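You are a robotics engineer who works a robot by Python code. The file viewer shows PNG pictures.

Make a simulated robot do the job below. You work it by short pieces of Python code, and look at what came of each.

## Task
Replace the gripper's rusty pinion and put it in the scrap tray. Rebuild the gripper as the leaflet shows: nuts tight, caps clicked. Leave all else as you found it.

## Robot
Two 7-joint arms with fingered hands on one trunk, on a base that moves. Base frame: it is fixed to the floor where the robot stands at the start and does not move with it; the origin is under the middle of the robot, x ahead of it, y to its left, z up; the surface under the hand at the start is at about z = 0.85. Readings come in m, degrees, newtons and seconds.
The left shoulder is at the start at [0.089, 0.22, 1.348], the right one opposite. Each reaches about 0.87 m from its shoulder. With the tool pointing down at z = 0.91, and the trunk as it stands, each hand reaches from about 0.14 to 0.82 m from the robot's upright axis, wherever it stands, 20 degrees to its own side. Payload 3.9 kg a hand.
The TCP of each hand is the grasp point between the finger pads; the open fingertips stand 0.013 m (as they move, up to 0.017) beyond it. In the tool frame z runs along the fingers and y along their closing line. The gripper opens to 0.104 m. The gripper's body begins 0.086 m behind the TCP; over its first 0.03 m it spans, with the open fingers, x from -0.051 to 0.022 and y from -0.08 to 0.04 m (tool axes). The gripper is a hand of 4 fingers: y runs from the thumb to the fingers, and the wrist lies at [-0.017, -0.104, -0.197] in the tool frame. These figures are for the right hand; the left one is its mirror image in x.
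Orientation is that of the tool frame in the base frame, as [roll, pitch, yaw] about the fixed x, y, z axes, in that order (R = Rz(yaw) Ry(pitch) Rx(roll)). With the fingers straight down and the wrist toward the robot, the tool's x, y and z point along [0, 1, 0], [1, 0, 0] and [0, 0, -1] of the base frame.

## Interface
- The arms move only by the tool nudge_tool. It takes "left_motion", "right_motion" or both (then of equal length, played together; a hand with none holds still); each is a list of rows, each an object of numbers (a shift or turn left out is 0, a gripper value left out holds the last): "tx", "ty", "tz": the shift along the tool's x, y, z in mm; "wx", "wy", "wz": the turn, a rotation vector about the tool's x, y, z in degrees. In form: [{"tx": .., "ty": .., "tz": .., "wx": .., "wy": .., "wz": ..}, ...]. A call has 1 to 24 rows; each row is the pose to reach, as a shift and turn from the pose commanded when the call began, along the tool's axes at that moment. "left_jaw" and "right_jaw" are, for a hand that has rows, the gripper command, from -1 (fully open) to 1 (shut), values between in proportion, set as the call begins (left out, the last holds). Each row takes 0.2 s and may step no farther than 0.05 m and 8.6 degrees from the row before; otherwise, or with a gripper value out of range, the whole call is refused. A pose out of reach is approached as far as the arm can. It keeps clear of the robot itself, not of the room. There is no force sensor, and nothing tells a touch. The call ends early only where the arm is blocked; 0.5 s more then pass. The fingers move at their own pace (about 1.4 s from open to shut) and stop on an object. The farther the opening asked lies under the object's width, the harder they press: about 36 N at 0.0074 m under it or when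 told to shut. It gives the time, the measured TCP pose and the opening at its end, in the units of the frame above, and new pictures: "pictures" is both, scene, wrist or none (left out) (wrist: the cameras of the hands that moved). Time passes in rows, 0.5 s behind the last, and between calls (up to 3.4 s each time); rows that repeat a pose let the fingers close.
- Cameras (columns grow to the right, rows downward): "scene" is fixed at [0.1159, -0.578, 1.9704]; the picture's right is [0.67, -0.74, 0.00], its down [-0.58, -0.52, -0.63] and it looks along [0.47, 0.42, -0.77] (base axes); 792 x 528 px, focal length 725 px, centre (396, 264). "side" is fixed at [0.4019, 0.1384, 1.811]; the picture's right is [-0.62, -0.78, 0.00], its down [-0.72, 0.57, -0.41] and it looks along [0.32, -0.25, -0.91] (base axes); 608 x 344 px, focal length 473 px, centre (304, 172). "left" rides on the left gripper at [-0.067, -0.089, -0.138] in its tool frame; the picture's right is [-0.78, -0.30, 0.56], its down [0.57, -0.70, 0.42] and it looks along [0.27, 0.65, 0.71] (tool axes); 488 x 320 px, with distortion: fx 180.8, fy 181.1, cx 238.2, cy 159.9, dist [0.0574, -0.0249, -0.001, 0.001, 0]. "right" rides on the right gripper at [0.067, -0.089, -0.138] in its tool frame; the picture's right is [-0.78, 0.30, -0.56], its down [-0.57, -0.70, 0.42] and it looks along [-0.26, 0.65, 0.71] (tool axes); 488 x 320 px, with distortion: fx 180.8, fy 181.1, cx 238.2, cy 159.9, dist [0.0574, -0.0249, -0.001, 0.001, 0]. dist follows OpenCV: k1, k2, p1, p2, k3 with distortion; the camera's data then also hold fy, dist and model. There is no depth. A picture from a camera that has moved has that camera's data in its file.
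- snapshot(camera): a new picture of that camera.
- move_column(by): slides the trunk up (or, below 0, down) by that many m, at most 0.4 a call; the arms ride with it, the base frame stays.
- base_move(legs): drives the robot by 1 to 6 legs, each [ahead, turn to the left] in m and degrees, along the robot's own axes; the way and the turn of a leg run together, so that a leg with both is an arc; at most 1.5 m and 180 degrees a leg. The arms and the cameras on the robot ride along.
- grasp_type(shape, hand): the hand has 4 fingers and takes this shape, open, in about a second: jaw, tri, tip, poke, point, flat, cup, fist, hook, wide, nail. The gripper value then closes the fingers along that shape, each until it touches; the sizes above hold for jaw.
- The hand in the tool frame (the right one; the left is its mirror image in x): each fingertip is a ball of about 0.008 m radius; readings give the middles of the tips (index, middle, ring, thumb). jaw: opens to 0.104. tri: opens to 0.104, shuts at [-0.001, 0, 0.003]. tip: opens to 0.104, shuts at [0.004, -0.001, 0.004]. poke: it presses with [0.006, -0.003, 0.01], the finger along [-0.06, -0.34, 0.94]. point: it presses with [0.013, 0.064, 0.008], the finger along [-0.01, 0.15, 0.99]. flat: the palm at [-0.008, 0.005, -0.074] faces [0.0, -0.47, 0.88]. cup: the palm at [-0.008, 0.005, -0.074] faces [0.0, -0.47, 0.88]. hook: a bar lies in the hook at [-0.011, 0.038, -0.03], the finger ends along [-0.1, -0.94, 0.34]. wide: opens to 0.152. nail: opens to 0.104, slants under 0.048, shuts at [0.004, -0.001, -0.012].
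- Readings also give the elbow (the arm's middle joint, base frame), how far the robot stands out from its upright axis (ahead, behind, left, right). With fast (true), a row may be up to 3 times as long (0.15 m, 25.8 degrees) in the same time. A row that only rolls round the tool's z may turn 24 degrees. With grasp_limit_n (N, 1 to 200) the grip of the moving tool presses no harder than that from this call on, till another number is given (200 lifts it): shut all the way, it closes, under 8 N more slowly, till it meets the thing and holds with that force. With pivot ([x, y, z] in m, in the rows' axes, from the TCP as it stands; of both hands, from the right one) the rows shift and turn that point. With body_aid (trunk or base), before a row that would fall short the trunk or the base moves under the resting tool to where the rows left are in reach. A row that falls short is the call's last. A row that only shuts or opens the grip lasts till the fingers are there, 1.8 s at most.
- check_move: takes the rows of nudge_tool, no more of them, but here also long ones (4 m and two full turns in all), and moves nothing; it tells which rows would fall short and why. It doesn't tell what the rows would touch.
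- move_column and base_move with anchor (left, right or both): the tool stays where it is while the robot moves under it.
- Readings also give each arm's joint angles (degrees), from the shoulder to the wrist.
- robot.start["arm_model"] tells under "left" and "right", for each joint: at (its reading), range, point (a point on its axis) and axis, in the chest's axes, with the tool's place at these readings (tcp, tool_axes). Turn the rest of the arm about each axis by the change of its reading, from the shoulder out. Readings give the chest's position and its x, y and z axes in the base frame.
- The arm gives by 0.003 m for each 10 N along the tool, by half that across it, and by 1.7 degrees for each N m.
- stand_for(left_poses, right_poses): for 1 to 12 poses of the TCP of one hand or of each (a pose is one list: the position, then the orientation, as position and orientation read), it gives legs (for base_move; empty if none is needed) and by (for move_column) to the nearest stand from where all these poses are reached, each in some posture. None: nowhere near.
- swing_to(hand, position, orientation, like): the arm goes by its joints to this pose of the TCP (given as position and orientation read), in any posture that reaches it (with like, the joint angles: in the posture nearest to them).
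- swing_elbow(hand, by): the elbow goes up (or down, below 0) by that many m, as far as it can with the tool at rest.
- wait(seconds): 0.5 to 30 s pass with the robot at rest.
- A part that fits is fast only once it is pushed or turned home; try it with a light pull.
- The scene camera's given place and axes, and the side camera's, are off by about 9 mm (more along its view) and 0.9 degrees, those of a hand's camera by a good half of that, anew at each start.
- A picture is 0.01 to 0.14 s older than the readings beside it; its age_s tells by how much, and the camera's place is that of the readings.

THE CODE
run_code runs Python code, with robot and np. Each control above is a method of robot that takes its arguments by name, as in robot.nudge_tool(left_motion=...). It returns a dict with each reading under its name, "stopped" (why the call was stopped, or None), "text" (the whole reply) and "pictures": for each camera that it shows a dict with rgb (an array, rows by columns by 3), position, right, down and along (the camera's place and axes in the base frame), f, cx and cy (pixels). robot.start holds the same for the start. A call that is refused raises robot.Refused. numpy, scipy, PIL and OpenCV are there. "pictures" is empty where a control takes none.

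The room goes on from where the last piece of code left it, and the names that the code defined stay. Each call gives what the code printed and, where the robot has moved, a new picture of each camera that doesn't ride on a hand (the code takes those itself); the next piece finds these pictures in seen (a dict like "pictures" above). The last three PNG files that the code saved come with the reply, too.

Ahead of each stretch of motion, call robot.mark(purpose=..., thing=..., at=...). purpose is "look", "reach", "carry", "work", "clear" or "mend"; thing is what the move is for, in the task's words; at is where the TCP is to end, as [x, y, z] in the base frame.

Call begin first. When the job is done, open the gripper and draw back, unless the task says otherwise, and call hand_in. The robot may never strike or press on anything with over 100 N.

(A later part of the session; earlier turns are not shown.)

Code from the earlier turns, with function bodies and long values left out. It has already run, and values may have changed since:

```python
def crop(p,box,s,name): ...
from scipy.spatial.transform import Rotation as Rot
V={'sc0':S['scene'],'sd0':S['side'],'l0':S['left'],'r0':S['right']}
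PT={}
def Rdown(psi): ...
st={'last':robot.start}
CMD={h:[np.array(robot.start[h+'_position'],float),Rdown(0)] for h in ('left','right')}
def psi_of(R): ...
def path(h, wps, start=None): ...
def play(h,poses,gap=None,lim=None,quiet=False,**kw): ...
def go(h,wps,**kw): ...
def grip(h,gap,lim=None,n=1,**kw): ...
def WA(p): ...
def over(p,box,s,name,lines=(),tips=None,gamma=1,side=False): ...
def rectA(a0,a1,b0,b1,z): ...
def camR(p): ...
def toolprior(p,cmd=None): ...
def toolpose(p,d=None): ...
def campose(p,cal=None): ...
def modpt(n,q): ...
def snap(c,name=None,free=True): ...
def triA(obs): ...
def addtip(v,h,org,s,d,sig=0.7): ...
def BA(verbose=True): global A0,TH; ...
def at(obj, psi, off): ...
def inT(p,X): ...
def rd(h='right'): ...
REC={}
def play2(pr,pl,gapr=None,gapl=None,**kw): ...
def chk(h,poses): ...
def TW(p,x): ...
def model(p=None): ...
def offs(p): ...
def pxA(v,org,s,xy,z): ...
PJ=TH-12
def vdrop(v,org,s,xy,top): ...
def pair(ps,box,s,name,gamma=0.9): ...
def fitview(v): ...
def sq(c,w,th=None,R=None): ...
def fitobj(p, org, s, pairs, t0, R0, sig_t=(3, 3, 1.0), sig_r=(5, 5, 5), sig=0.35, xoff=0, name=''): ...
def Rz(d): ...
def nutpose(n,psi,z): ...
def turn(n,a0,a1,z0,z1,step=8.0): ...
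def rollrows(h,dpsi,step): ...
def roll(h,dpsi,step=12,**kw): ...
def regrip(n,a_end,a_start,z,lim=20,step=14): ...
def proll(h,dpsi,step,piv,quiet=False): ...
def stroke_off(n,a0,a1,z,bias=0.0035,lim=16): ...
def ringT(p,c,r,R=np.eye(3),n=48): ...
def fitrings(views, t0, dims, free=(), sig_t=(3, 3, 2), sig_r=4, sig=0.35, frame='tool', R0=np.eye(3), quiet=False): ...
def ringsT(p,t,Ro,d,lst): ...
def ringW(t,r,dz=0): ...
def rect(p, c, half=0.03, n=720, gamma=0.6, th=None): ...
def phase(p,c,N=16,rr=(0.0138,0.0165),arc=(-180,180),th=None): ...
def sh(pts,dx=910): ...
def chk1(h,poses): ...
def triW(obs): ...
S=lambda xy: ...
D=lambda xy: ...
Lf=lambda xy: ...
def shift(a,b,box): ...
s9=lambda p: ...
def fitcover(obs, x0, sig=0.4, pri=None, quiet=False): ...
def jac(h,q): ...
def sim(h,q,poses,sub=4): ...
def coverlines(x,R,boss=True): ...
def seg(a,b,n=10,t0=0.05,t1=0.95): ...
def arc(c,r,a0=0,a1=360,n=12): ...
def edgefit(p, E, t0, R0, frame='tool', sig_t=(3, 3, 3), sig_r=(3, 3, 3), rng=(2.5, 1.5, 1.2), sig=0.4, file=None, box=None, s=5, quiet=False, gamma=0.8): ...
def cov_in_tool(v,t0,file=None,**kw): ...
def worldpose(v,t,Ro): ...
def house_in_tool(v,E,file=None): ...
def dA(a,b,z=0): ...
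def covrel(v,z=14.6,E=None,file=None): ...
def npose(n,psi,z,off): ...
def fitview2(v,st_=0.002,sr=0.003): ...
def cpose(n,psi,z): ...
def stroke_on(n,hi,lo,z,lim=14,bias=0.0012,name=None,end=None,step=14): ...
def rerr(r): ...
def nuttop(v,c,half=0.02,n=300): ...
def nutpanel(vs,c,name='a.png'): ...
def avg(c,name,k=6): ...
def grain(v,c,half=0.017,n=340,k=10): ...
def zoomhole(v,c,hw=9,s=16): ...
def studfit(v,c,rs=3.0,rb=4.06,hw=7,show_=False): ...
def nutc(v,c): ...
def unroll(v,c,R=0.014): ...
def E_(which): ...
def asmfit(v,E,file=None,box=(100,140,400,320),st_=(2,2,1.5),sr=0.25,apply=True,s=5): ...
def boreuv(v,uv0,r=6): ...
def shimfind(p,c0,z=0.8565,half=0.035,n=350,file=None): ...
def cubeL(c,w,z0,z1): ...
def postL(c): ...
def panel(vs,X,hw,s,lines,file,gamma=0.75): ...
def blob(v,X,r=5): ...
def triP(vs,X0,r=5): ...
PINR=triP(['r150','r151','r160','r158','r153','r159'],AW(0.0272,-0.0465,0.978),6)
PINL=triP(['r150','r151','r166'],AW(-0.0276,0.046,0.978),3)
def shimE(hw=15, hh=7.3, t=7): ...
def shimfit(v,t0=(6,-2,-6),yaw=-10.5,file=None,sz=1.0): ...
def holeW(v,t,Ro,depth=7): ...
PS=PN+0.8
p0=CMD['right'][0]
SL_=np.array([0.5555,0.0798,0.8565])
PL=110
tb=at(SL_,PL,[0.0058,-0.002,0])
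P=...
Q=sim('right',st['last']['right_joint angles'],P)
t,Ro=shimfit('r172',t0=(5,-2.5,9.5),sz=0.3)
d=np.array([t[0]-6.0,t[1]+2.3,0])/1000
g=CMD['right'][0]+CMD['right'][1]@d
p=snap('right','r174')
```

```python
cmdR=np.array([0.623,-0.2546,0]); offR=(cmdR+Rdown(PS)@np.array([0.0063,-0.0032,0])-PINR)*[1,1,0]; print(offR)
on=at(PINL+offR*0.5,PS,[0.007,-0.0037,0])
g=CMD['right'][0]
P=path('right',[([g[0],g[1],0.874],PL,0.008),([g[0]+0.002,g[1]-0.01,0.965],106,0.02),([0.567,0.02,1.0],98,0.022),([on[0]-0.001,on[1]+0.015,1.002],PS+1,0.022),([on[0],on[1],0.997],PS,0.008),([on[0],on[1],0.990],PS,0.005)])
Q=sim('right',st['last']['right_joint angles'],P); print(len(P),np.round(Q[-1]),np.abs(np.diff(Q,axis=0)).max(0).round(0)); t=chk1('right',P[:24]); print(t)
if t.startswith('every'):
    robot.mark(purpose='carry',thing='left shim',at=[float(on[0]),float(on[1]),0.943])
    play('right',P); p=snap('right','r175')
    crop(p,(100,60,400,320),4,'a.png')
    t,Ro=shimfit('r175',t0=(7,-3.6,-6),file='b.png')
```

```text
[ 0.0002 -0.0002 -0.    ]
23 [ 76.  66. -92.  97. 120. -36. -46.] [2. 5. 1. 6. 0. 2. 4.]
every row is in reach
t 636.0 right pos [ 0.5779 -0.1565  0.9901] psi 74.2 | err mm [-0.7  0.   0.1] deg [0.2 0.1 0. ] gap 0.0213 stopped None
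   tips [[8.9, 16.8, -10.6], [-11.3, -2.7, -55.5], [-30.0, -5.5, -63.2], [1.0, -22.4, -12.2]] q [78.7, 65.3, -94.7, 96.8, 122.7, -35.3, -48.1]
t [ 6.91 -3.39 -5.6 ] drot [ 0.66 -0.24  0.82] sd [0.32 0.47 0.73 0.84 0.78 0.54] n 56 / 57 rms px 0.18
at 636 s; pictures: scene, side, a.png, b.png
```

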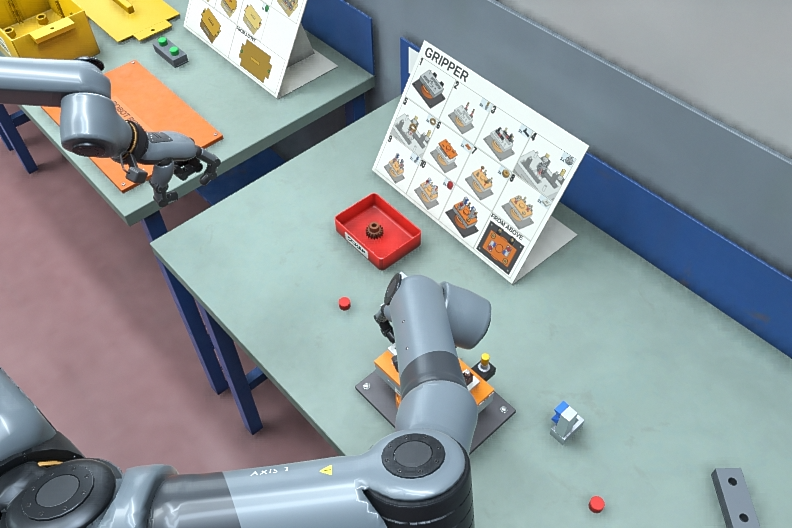

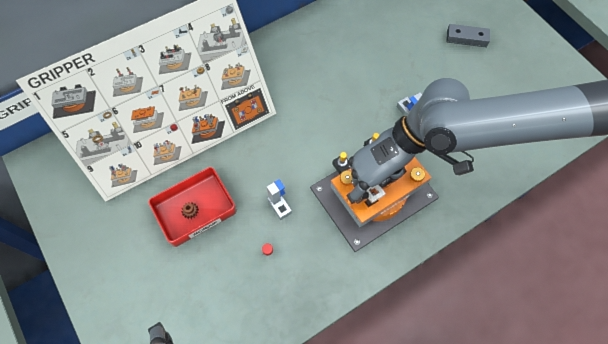

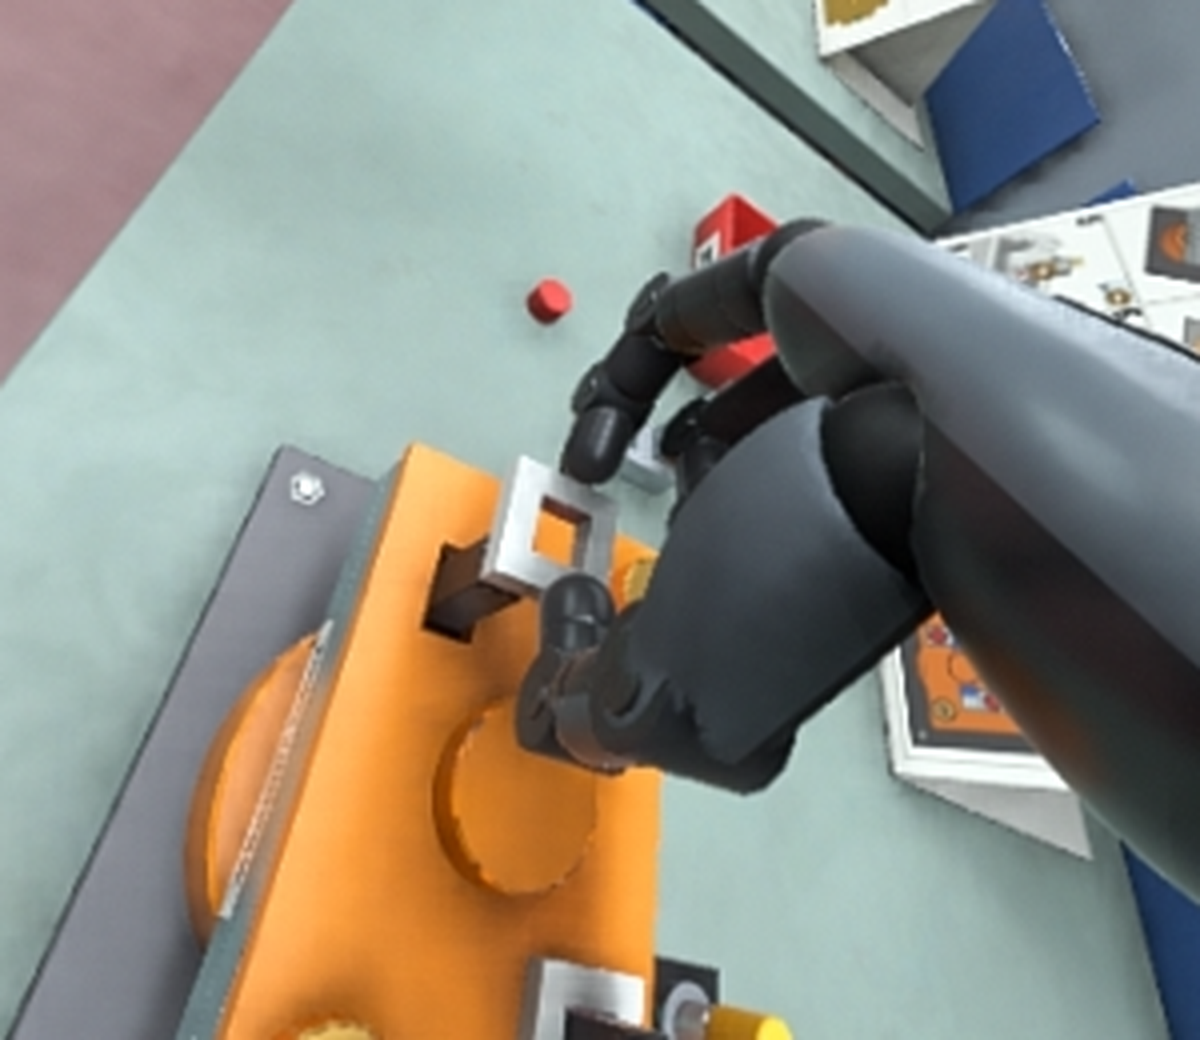

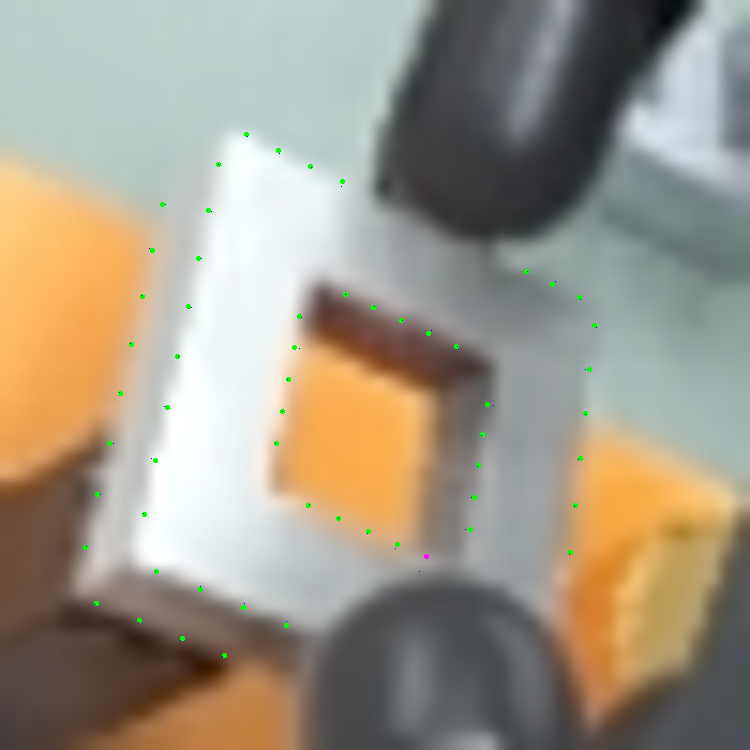

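```python
E175=E_([('cN',0.22,0.97,16),('cL',0.03,0.3,6),('cF',0.28,0.42,6)])+arc([0,0,9.8],21,170,340,8)
asmfit('r175',E175,'a.png',box=(130,150,310,320),s=5,st_=(1.5,1.5,0.7))
c,yaw=holeW('r175',t,Ro); print(np.round((c-PINL)*1000,1))
over(p,(195,170,255,230),12,'b.png',postL((-27.5,45.4)),side=True,gamma=0.55)
```

```text
t [-27.84 -44.14  48.33] drot [0.   0.04 0.08] sd [0.16 0.22 0.35 0.22 0.19 0.14] n 35 / 36 rms px 0.20
r175 d [ 0.4  0.1 -0.2] [-0.01 -0.04  0.08]
hole bottom [ 0.5711 -0.1577  0.9883] yaw to housing -0.1 axis [0.001 0.009 1.   ]
[ 0.3  0.4 10.5]
at 636 s; pictures: a.png, b.png
```

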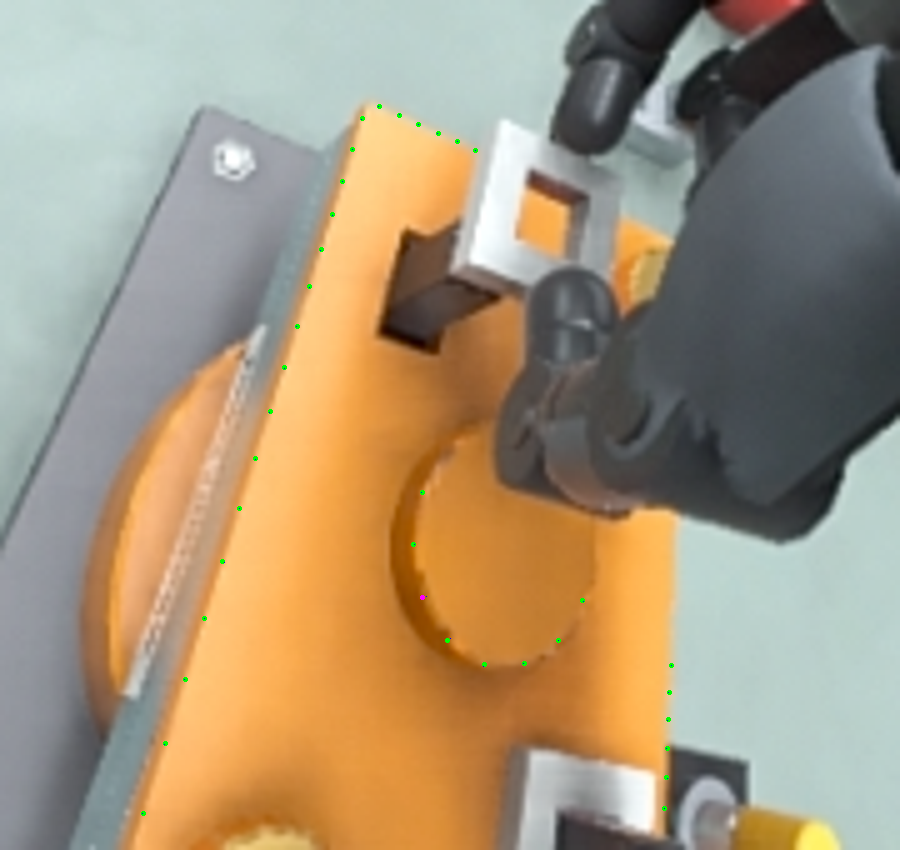

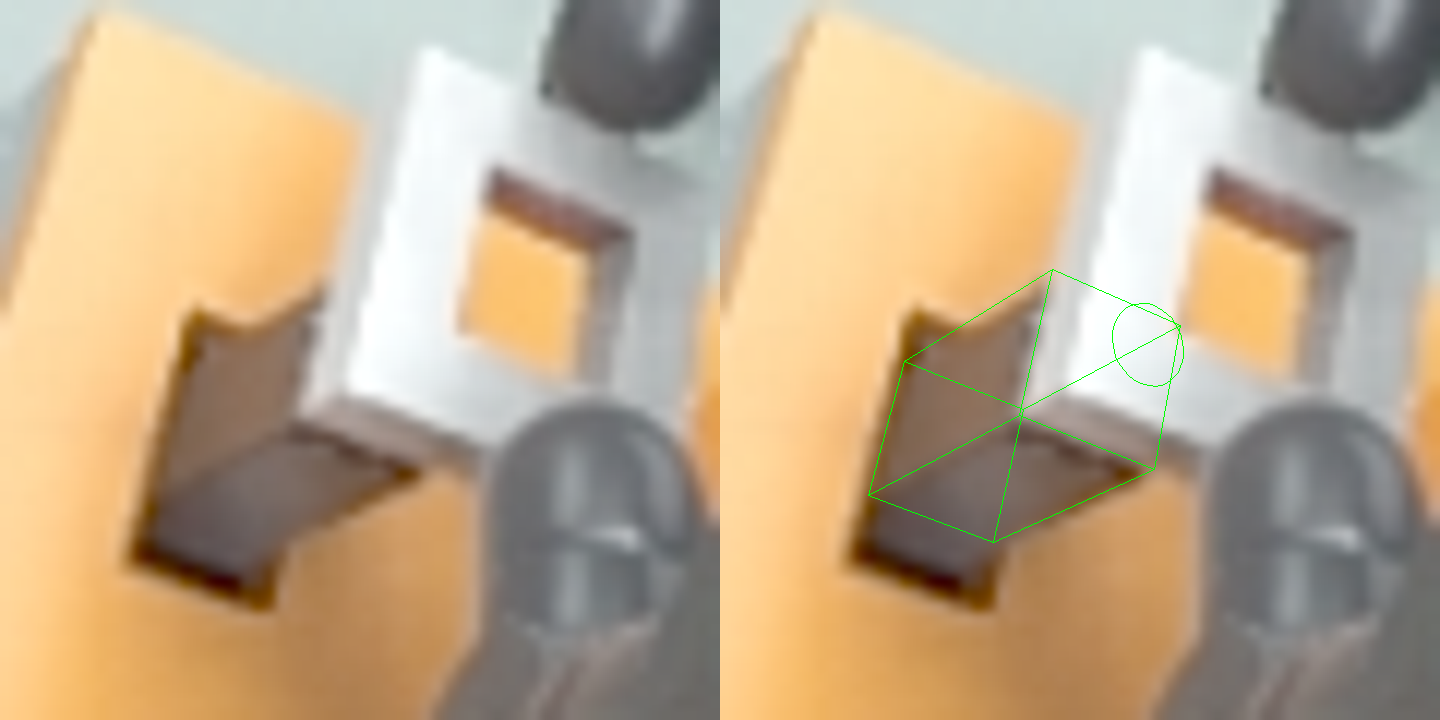

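```python
g=CMD['right'][0]+[-0.0002,-0.0008,0]
go('right',[([g[0],g[1],0.984],PS,0.003),([g[0],g[1],0.9745],PS,0.003)])
p=snap('right','r176'); asmfit('r176',E175,st_=(1.5,1.5,0.7)); t,Ro=shimfit('r176',t0=(7,-3.6,-6)); c,yaw=holeW('r176',t,Ro); print(np.round((c-PINL)*1000,1))
pair([p,V['r167']],(215,165,265,215),15,'a.png',0.8)
over(p,(200,165,265,225),12,'b.png',postL((-27.5,45.0)),side=True,gamma=0.55)
```

```text
t 637.6 right pos [ 0.5784 -0.1566  0.9745] psi 74.3 | err mm [-0.   0.7  0. ] deg [0.2 0.1 0.1] gap 0.0213 stopped None
   tips [[8.9, 16.8, -10.6], [-11.3, -2.7, -55.5], [-30.0, -5.5, -63.2], [1.0, -22.4, -12.2]] q [76.9, 64.0, -94.3, 95.2, 122.3, -34.6, -49.2]
t [-27.13 -43.66  32.76] drot [0.07 0.06 0.14] sd [0.17 0.26 0.38 0.23 0.19 0.15] n 34 / 36 rms px 0.24
r176 d [ 0.5  0.1 -0.4] [ 0.06 -0.08  0.14]
t [ 7.   -3.5  -5.72] drot [ 0.96 -0.66  1.27] sd [0.31 0.46 0.7  0.8  0.78 0.54] n 57 / 57 rms px 0.18
hole bottom [ 0.5714 -0.1585  0.9729] yaw to housing -0.4 axis [-0.005  0.015  1.   ]
[ 0.6 -0.4 -4.9]
at 638 s; pictures: scene, side, a.png, b.png
```

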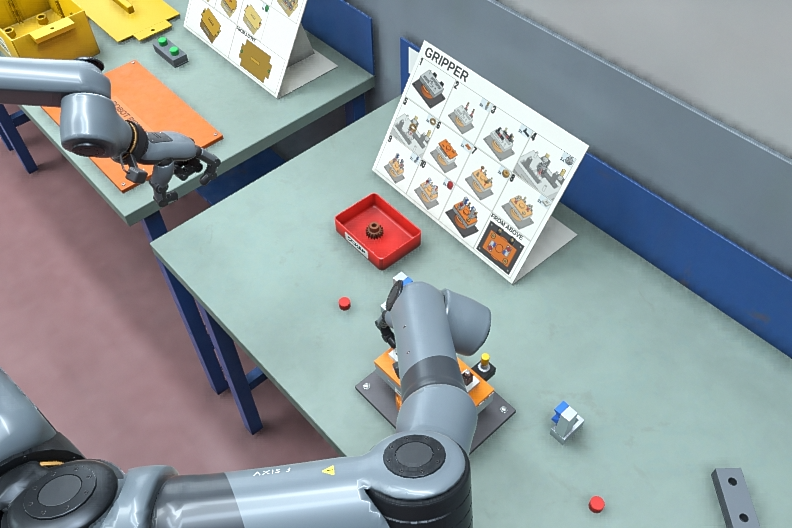

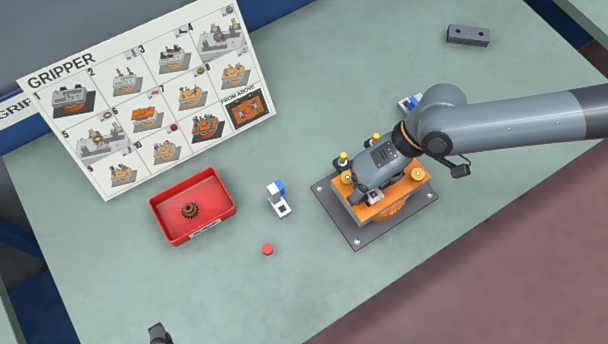

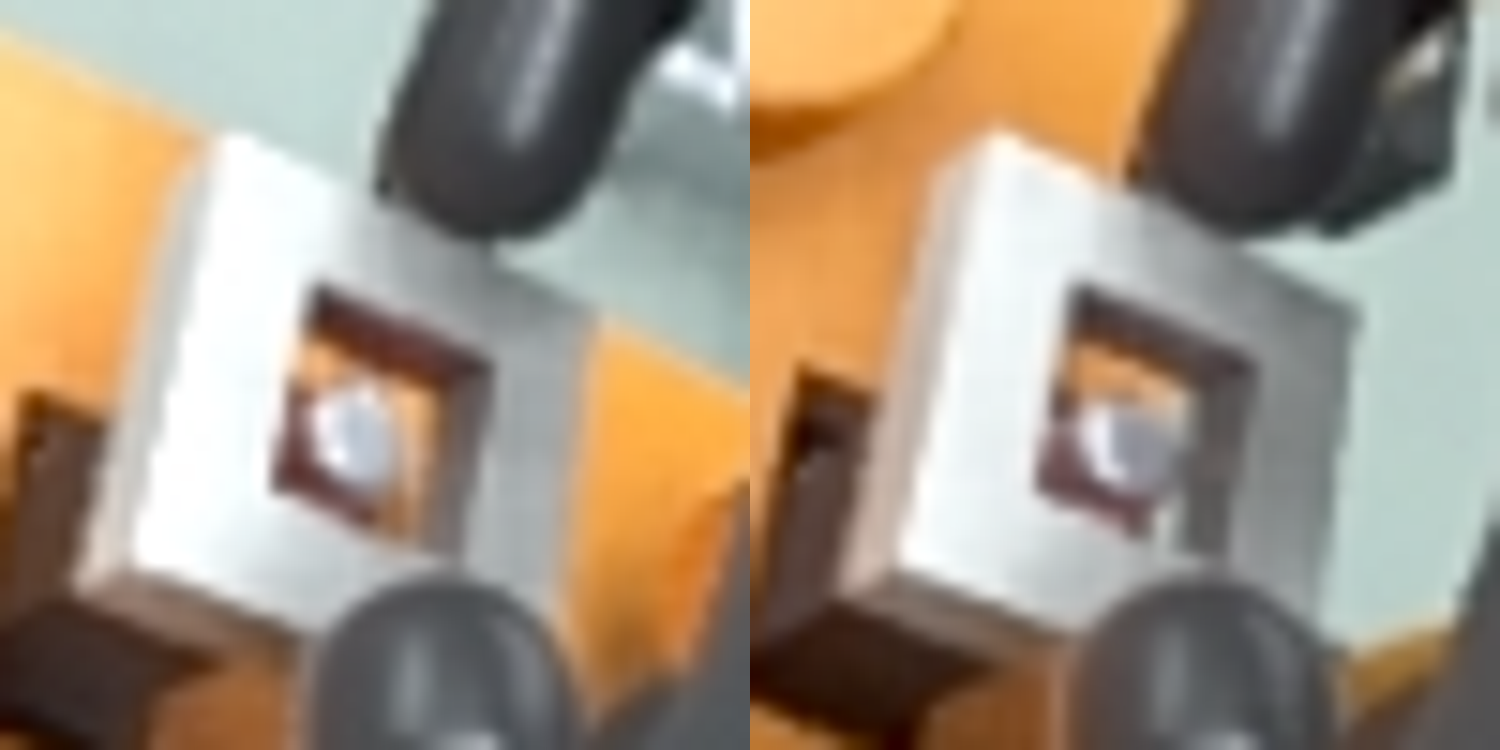

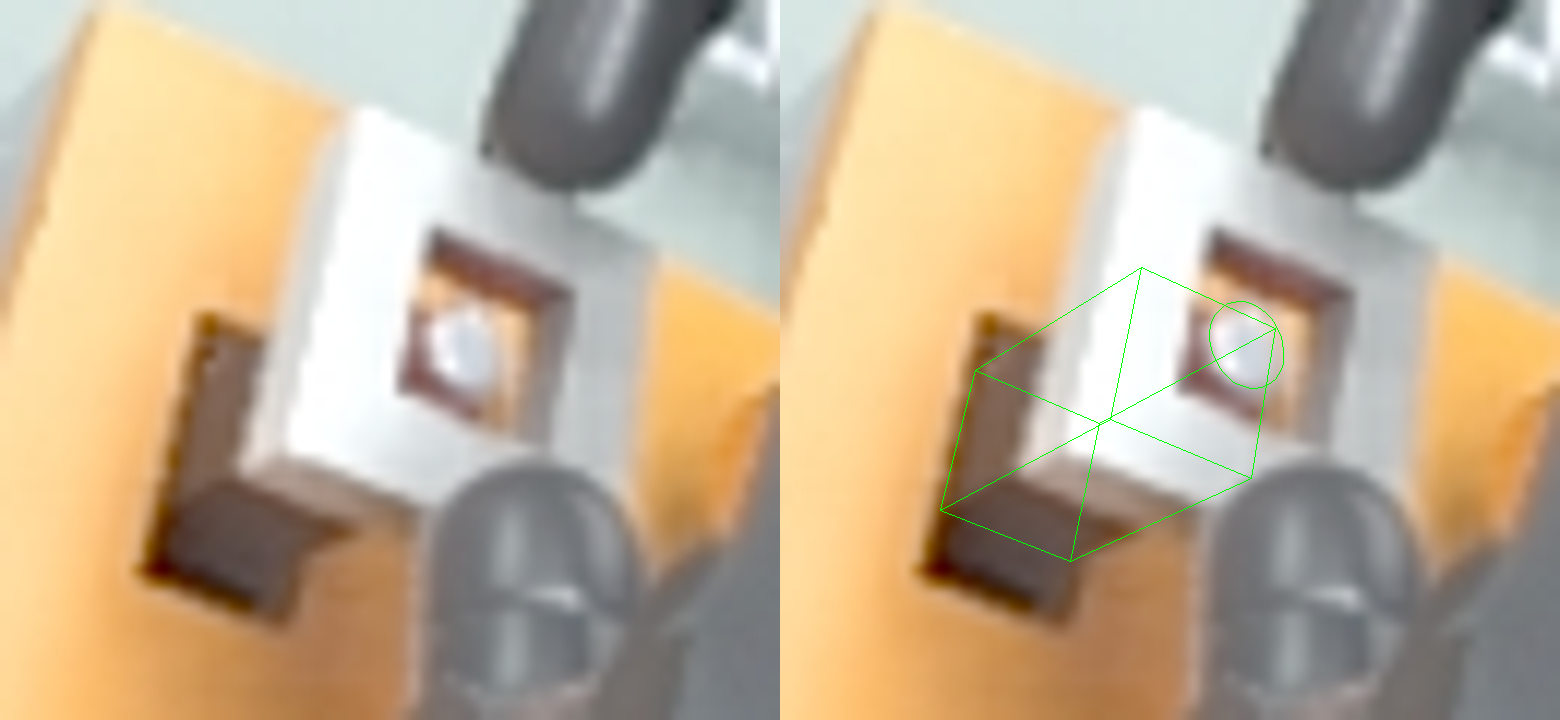

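```python
g=CMD['right'][0]+[-0.0004,0,0]
r=go('right',[([g[0],g[1],0.9725],PS,0.002),([g[0],g[1],0.965],PS,0.002)])
p=snap('right','r177'); t,Ro=shimfit('r177',t0=(7,-3.6,-6))
if r['right_position'][2]<0.967 and t[2]>-7.2 and abs(Ro[2,2])>0.997:
    r=go('right',[([g[0],g[1],0.947],PS,0.0045),([g[0],g[1],0.9428],PS,0.002)])
    p=snap('right','r178'); t,Ro=shimfit('r178',t0=(7,-3.6,-6))
pair([V['r177'],p,V['r39']],(205,150,285,230),6.5,'b.png')
```

```text
t 639.1 right pos [ 0.5781 -0.1571  0.966 ] psi 74.2 | err mm [0.1 0.2 1. ] deg [0.2 0.  0. ] gap 0.0215 stopped None
   tips [[8.9, 16.8, -10.6], [-11.3, -2.7, -55.5], [-30.0, -5.5, -63.2], [1.0, -22.4, -12.2]] q [75.8, 63.3, -94.2, 94.5, 122.0, -34.0, -49.7]
t [ 6.91 -3.48 -5.71] drot [0.89 0.01 1.71] sd [0.32 0.47 0.72 0.82 0.79 0.56] n 55 / 57 rms px 0.25
t 641.0 right pos [ 0.5775 -0.1566  0.9437] psi 74.3 | err mm [-0.5  0.7  0.9] deg [0.1 0.1 0.1] gap 0.0159 stopped None
   tips [[8.3, 10.0, -13.7], [-11.3, -2.7, -55.5], [-30.0, -5.5, -63.2], [0.9, -18.4, -14.9]] q [73.3, 61.4, -93.9, 92.6, 121.2, -32.9, -50.8]
t [ 6.42 -3.56 -6.59] drot [ 1.07 -0.03  0.92] sd [0.38 0.63 0.98 1.16 1.33 0.85] n 37 / 57 rms px 0.20
at 641 s; pictures: scene, side, b.png
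```

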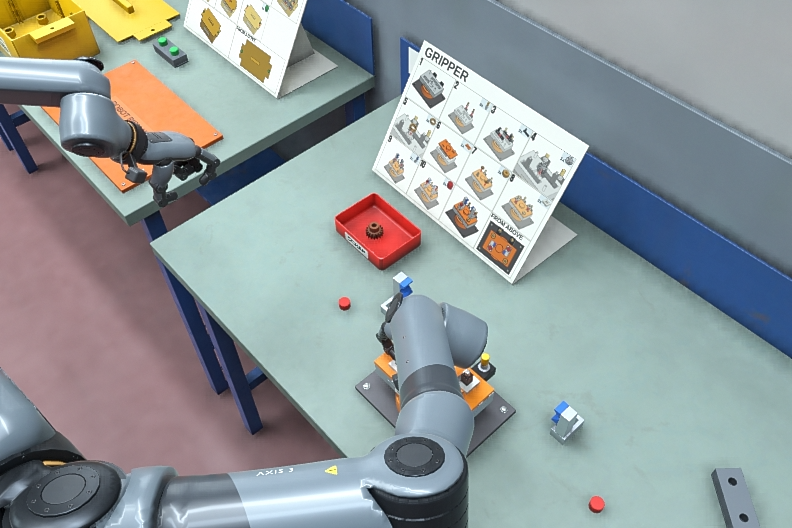

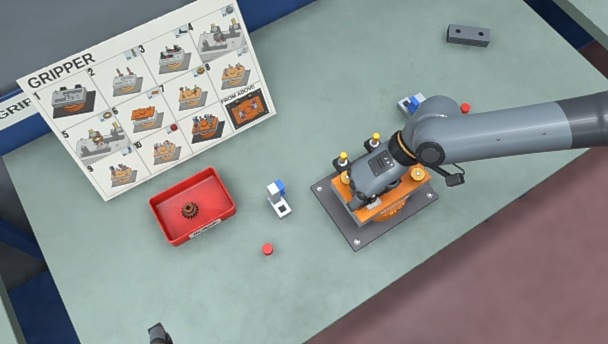

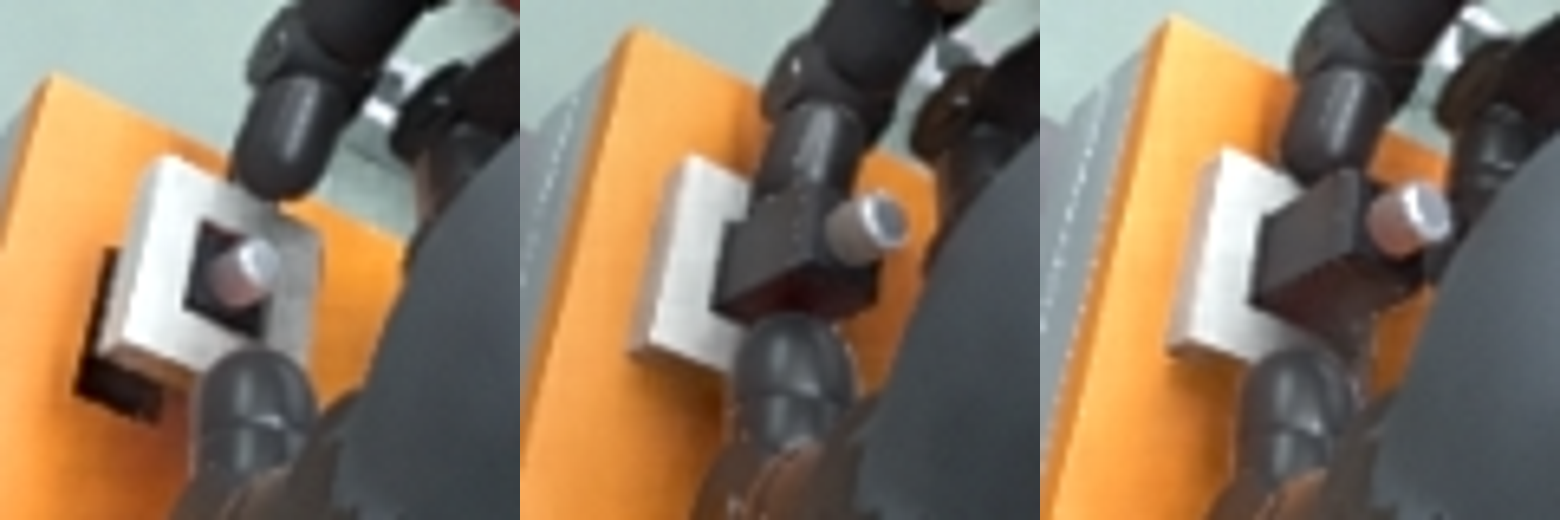

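```python
for v in ['r%d'%i for i in range(15,28)]:
    if v in V: q=V[v]; print(v,np.round(q['right_'][0],4),round(psi_of(q['right_'][1]),1),np.round(q['right_'][2][[0,3]]*1000,1).tolist())
for k in ['jawL_on','jawL_tab','jawR_on','jawR_tab','capR_on','capR_tab','capL_on','capL_tab']: print(k,REC[k][0],round(psi_of(REC[k][1]),1))
for k in PT:
    if k[0]=='j': print(k,np.round(np.array(WA(PT[k]))*1000,1))
pair([V[v] for v in ['r16','r17','r18','r21']],(170,130,290,270),3.3,'a.png')
pair([V[v] for v in ['r23','r24','r25','r27']],(170,130,290,270),3.3,'b.png')
p0=CMD['right'][0]; tb=REC['jawL_tab'][0]
for mid,pm in [([0.60,-0.12,1.03],45),([0.60,-0.08,1.04],60),([0.62,-0.12,1.06],30),([0.64,-0.10,1.03],28)]:
    P=path('right',[([p0[0],p0[1],0.995],PS,0.014),(mid,pm,0.03),([tb[0],tb[1],1.01],PJ,0.03),([tb[0],tb[1],0.975],PJ,0.02)])
    Q=sim('right',st['last']['right_joint angles'],P); print(len(P),np.round(Q[-1]),'min|q6|',np.abs(Q[:,5]).min().round(),np.abs(np.diff(Q,axis=0)).max(0).round(0))
```

```text
r15 [ 0.6016 -0.1637  1.0457] -6.0 [[8.5, 26.2, 4.2], [0.1, -30.4, 2.3]]
r16 [ 0.6001 -0.1648  1.0207] -17.8 [[8.5, 26.2, 4.2], [-0.3, -28.0, 2.9]]
r17 [ 0.5999 -0.1644  1.0209] -17.8 [[7.7, 14.5, 3.5], [-0.1, -18.5, 3.5]]
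r18 [ 0.5989 -0.165   1.0576] -17.8 [[7.7, 14.5, 3.5], [-1.4, -18.4, 3.4]]
r19 [ 0.7169 -0.0349  0.9207] -17.7 [[7.7, 14.5, 3.5], [1.1, -18.0, 3.3]]
r20 [ 0.7146 -0.0353  0.9213] -17.8 [[7.7, 14.5, 3.5], [1.1, -18.0, 3.3]]
r21 [ 0.7147 -0.0339  0.92  ] -17.7 [[8.2, 26.3, 3.5], [0.0, -27.8, 2.6]]
r22 [ 0.586  -0.2562  1.0492] -17.7 [[8.2, 26.3, 3.5], [0.0, -27.8, 2.6]]
r23 [ 0.587  -0.2563  1.0222] -17.7 [[8.2, 26.3, 3.5], [0.0, -27.8, 2.6]]
r24 [ 0.5869 -0.2565  1.0225] -17.8 [[8.1, 13.6, 4.1], [-1.0, -18.2, 3.1]]
r25 [ 0.5869 -0.2572  1.0558] -17.8 [[8.1, 13.6, 4.1], [-1.0, -18.2, 3.1]]
r26 [ 0.686  -0.4102  0.9222] -17.8 [[8.1, 13.6, 4.1], [1.1, -19.4, 2.8]]
r27 [ 0.6855 -0.4095  0.9203] -17.7 [[8.5, 29.5, 4.7], [0.5, -31.5, 2.3]]
jawL_on [ 0.5991 -0.1649  1.0219] -17.9
jawL_tab [ 0.715  -0.035   0.9196] -17.9
jawR_on [ 0.5871 -0.2568  1.0219] -17.9
jawR_tab [ 0.685 -0.41   0.921] -17.9
capR_on [ 0.6166 -0.2548  0.9823] 76.0
capR_tab [ 0.6197 -0.5113  0.8642] -20.0
capL_on [ 0.5715 -0.1574  0.9825] -101.0
capL_tab [0.64   0.05   0.8628] -5.0
jLFL [  12.5   55.6 1028.8]
jLFR [  12.5   38.1 1028.8]
jLNL [  -8.6   55.6 1028.8]
jLNR [  -8.6   38.1 1028.8]
jLbF [  12.5   26.6 1028.8]
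jLbN [  -8.6   26.6 1028.8]
jRFL [   8.6  -38.  1028.8]
jRFR [   8.6  -55.5 1028.8]
jRNL [ -12.5  -38.  1028.8]
jRNR [ -12.5  -55.5 1028.8]
jRbF [   8.6  -26.4 1028.8]
jRbN [ -12.5  -26.4 1028.8]
18 [  83.   26. -103.   69.   54.  -57.   99.] min|q6| 16.0 [ 7.  6. 10.  8. 21.  7. 26.]
20 [  85.   26. -107.   69.   56.  -56.  101.] min|q6| 17.0 [ 5.  5.  9.  7. 18.  6. 24.]
18 [  85.   26. -106.   69.   56.  -56.  101.] min|q6| 16.0 [ 7.  8.  9. 10. 18.  6. 25.]
18 [  84.   26. -105.   69.   55.  -56.  100.] min|q6| 14.0 [ 7.  6. 10.  8. 22.  7. 29.]
at 641 s; pictures: a.png, b.png
```

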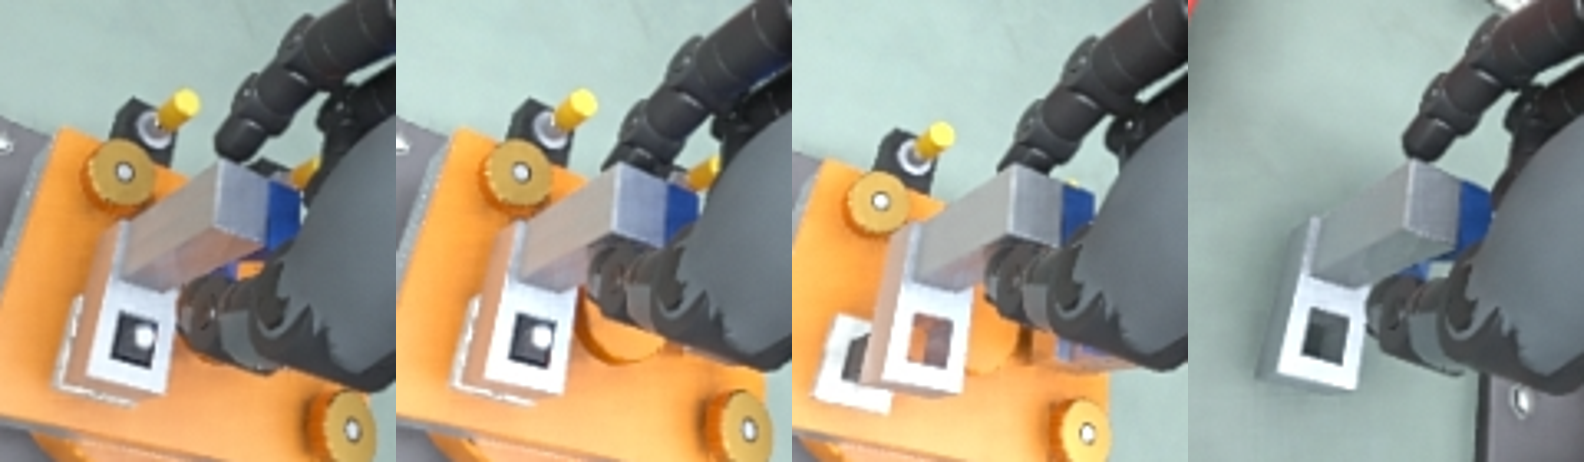

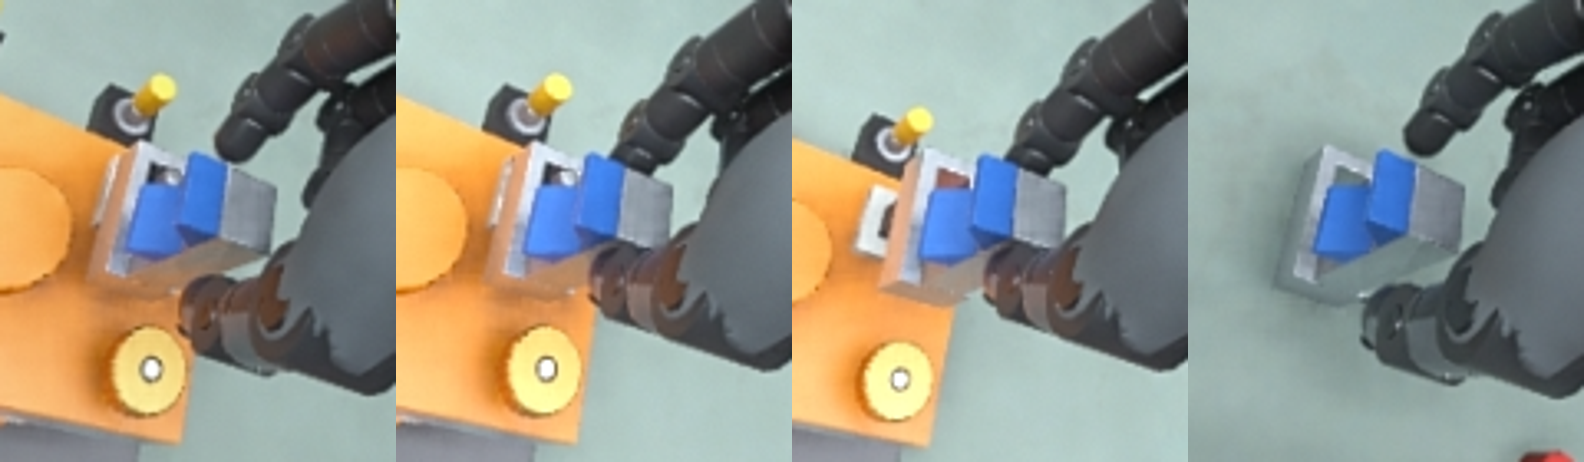

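```python
def smooth(P,mx=14,h='right'):
    q0=np.array(st['last'][h+'_joint angles']); Q=np.vstack([q0,sim(h,q0,P)]); out=[]; pp,Rp=CMD[h]
    for i,(pq,Rq) in enumerate(P):
        k=int(np.ceil(np.abs(Q[i+1]-Q[i]).max()/mx)) if i else 1; k=max(k,1); rv=Rot.from_matrix(Rp.T@Rq).as_rotvec()
        for j in range(1,k+1): out.append((pp+(pq-pp)*j/k,Rp@Rot.from_rotvec(rv*j/k).as_matrix()))
        pp,Rp=pq,Rq
    return out
P=smooth(path('right',[([p0[0],p0[1],0.995],PS,0.014),([0.615,-0.11,1.04],42,0.03),([tb[0],tb[1],1.0],PJ,0.03)]),16)
print(len(P),chk1('right',P))
robot.mark(purpose='clear',thing='left shim',at=[float(p0[0]),float(p0[1]),0.995])
play('right',[(p0+[0,0,0.0005],CMD['right'][1])]*3+P[:4],gap=0.040,quiet=True); snap('right','r179')
robot.mark(purpose='reach',thing='left jaw',at=[float(tb[0]),float(tb[1]),0.92])
play('right',P[4:],quiet=True)
st['last']=robot.grasp_type(shape='tip',hand='right')
go('right',[([tb[0],tb[1],0.948],PJ,0.009)],gap=0.038)
p=snap('right','r180')
pair([V['r179'],p,V['r21']],(170,130,290,270),4.3,'a.png')
```

```text
19 every row is in reach
t 649.8 right pos [ 0.7154 -0.0344  0.949 ] psi -17.9 | err mm [0.4 0.6 1. ] deg [ 0.2  0.  -0. ] gap 0.036 stopped None
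   tips [[8.0, 22.2, 3.3], [-10.8, -4.6, -45.9], [-29.6, -6.9, -54.4], [0.3, -28.1, 3.0]] q [80.6, 23.2, -105.5, 64.8, 53.2, -54.3, 100.5]
at 650 s; pictures: scene, side, a.png
```

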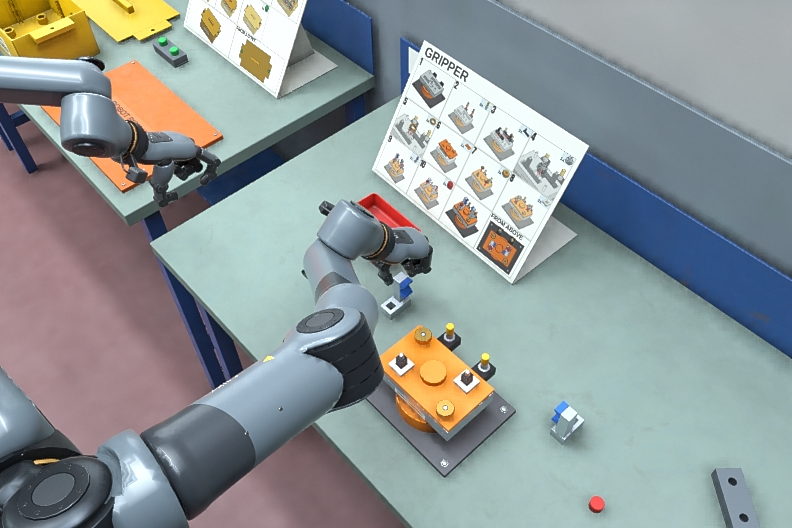

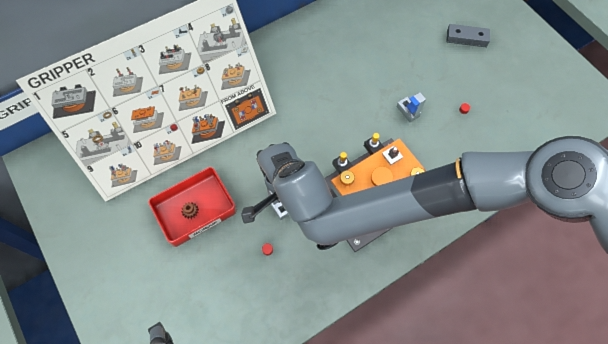

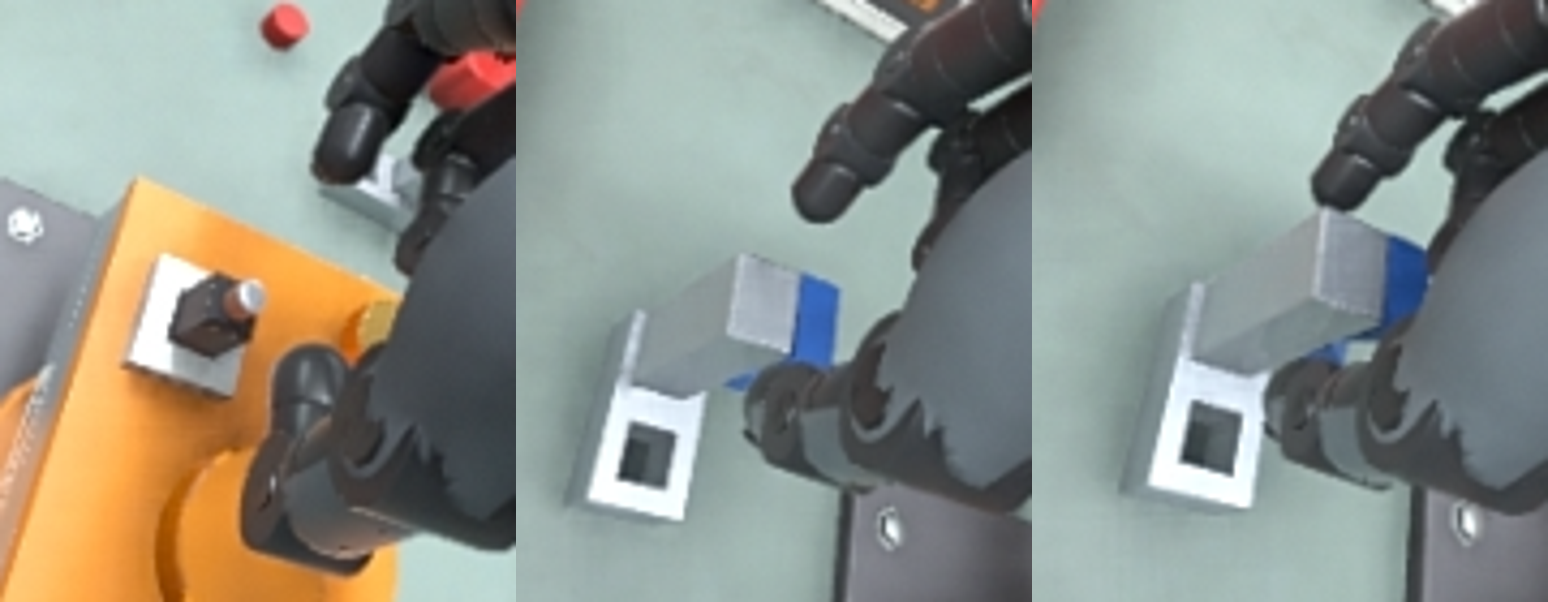

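```python
crop(V['r180'],(175,180,265,260),12,'a.png'); crop(V['r16'],(180,170,270,260),12,'b.png')
```

```text
at 650 s; pictures: a.png, b.png
```

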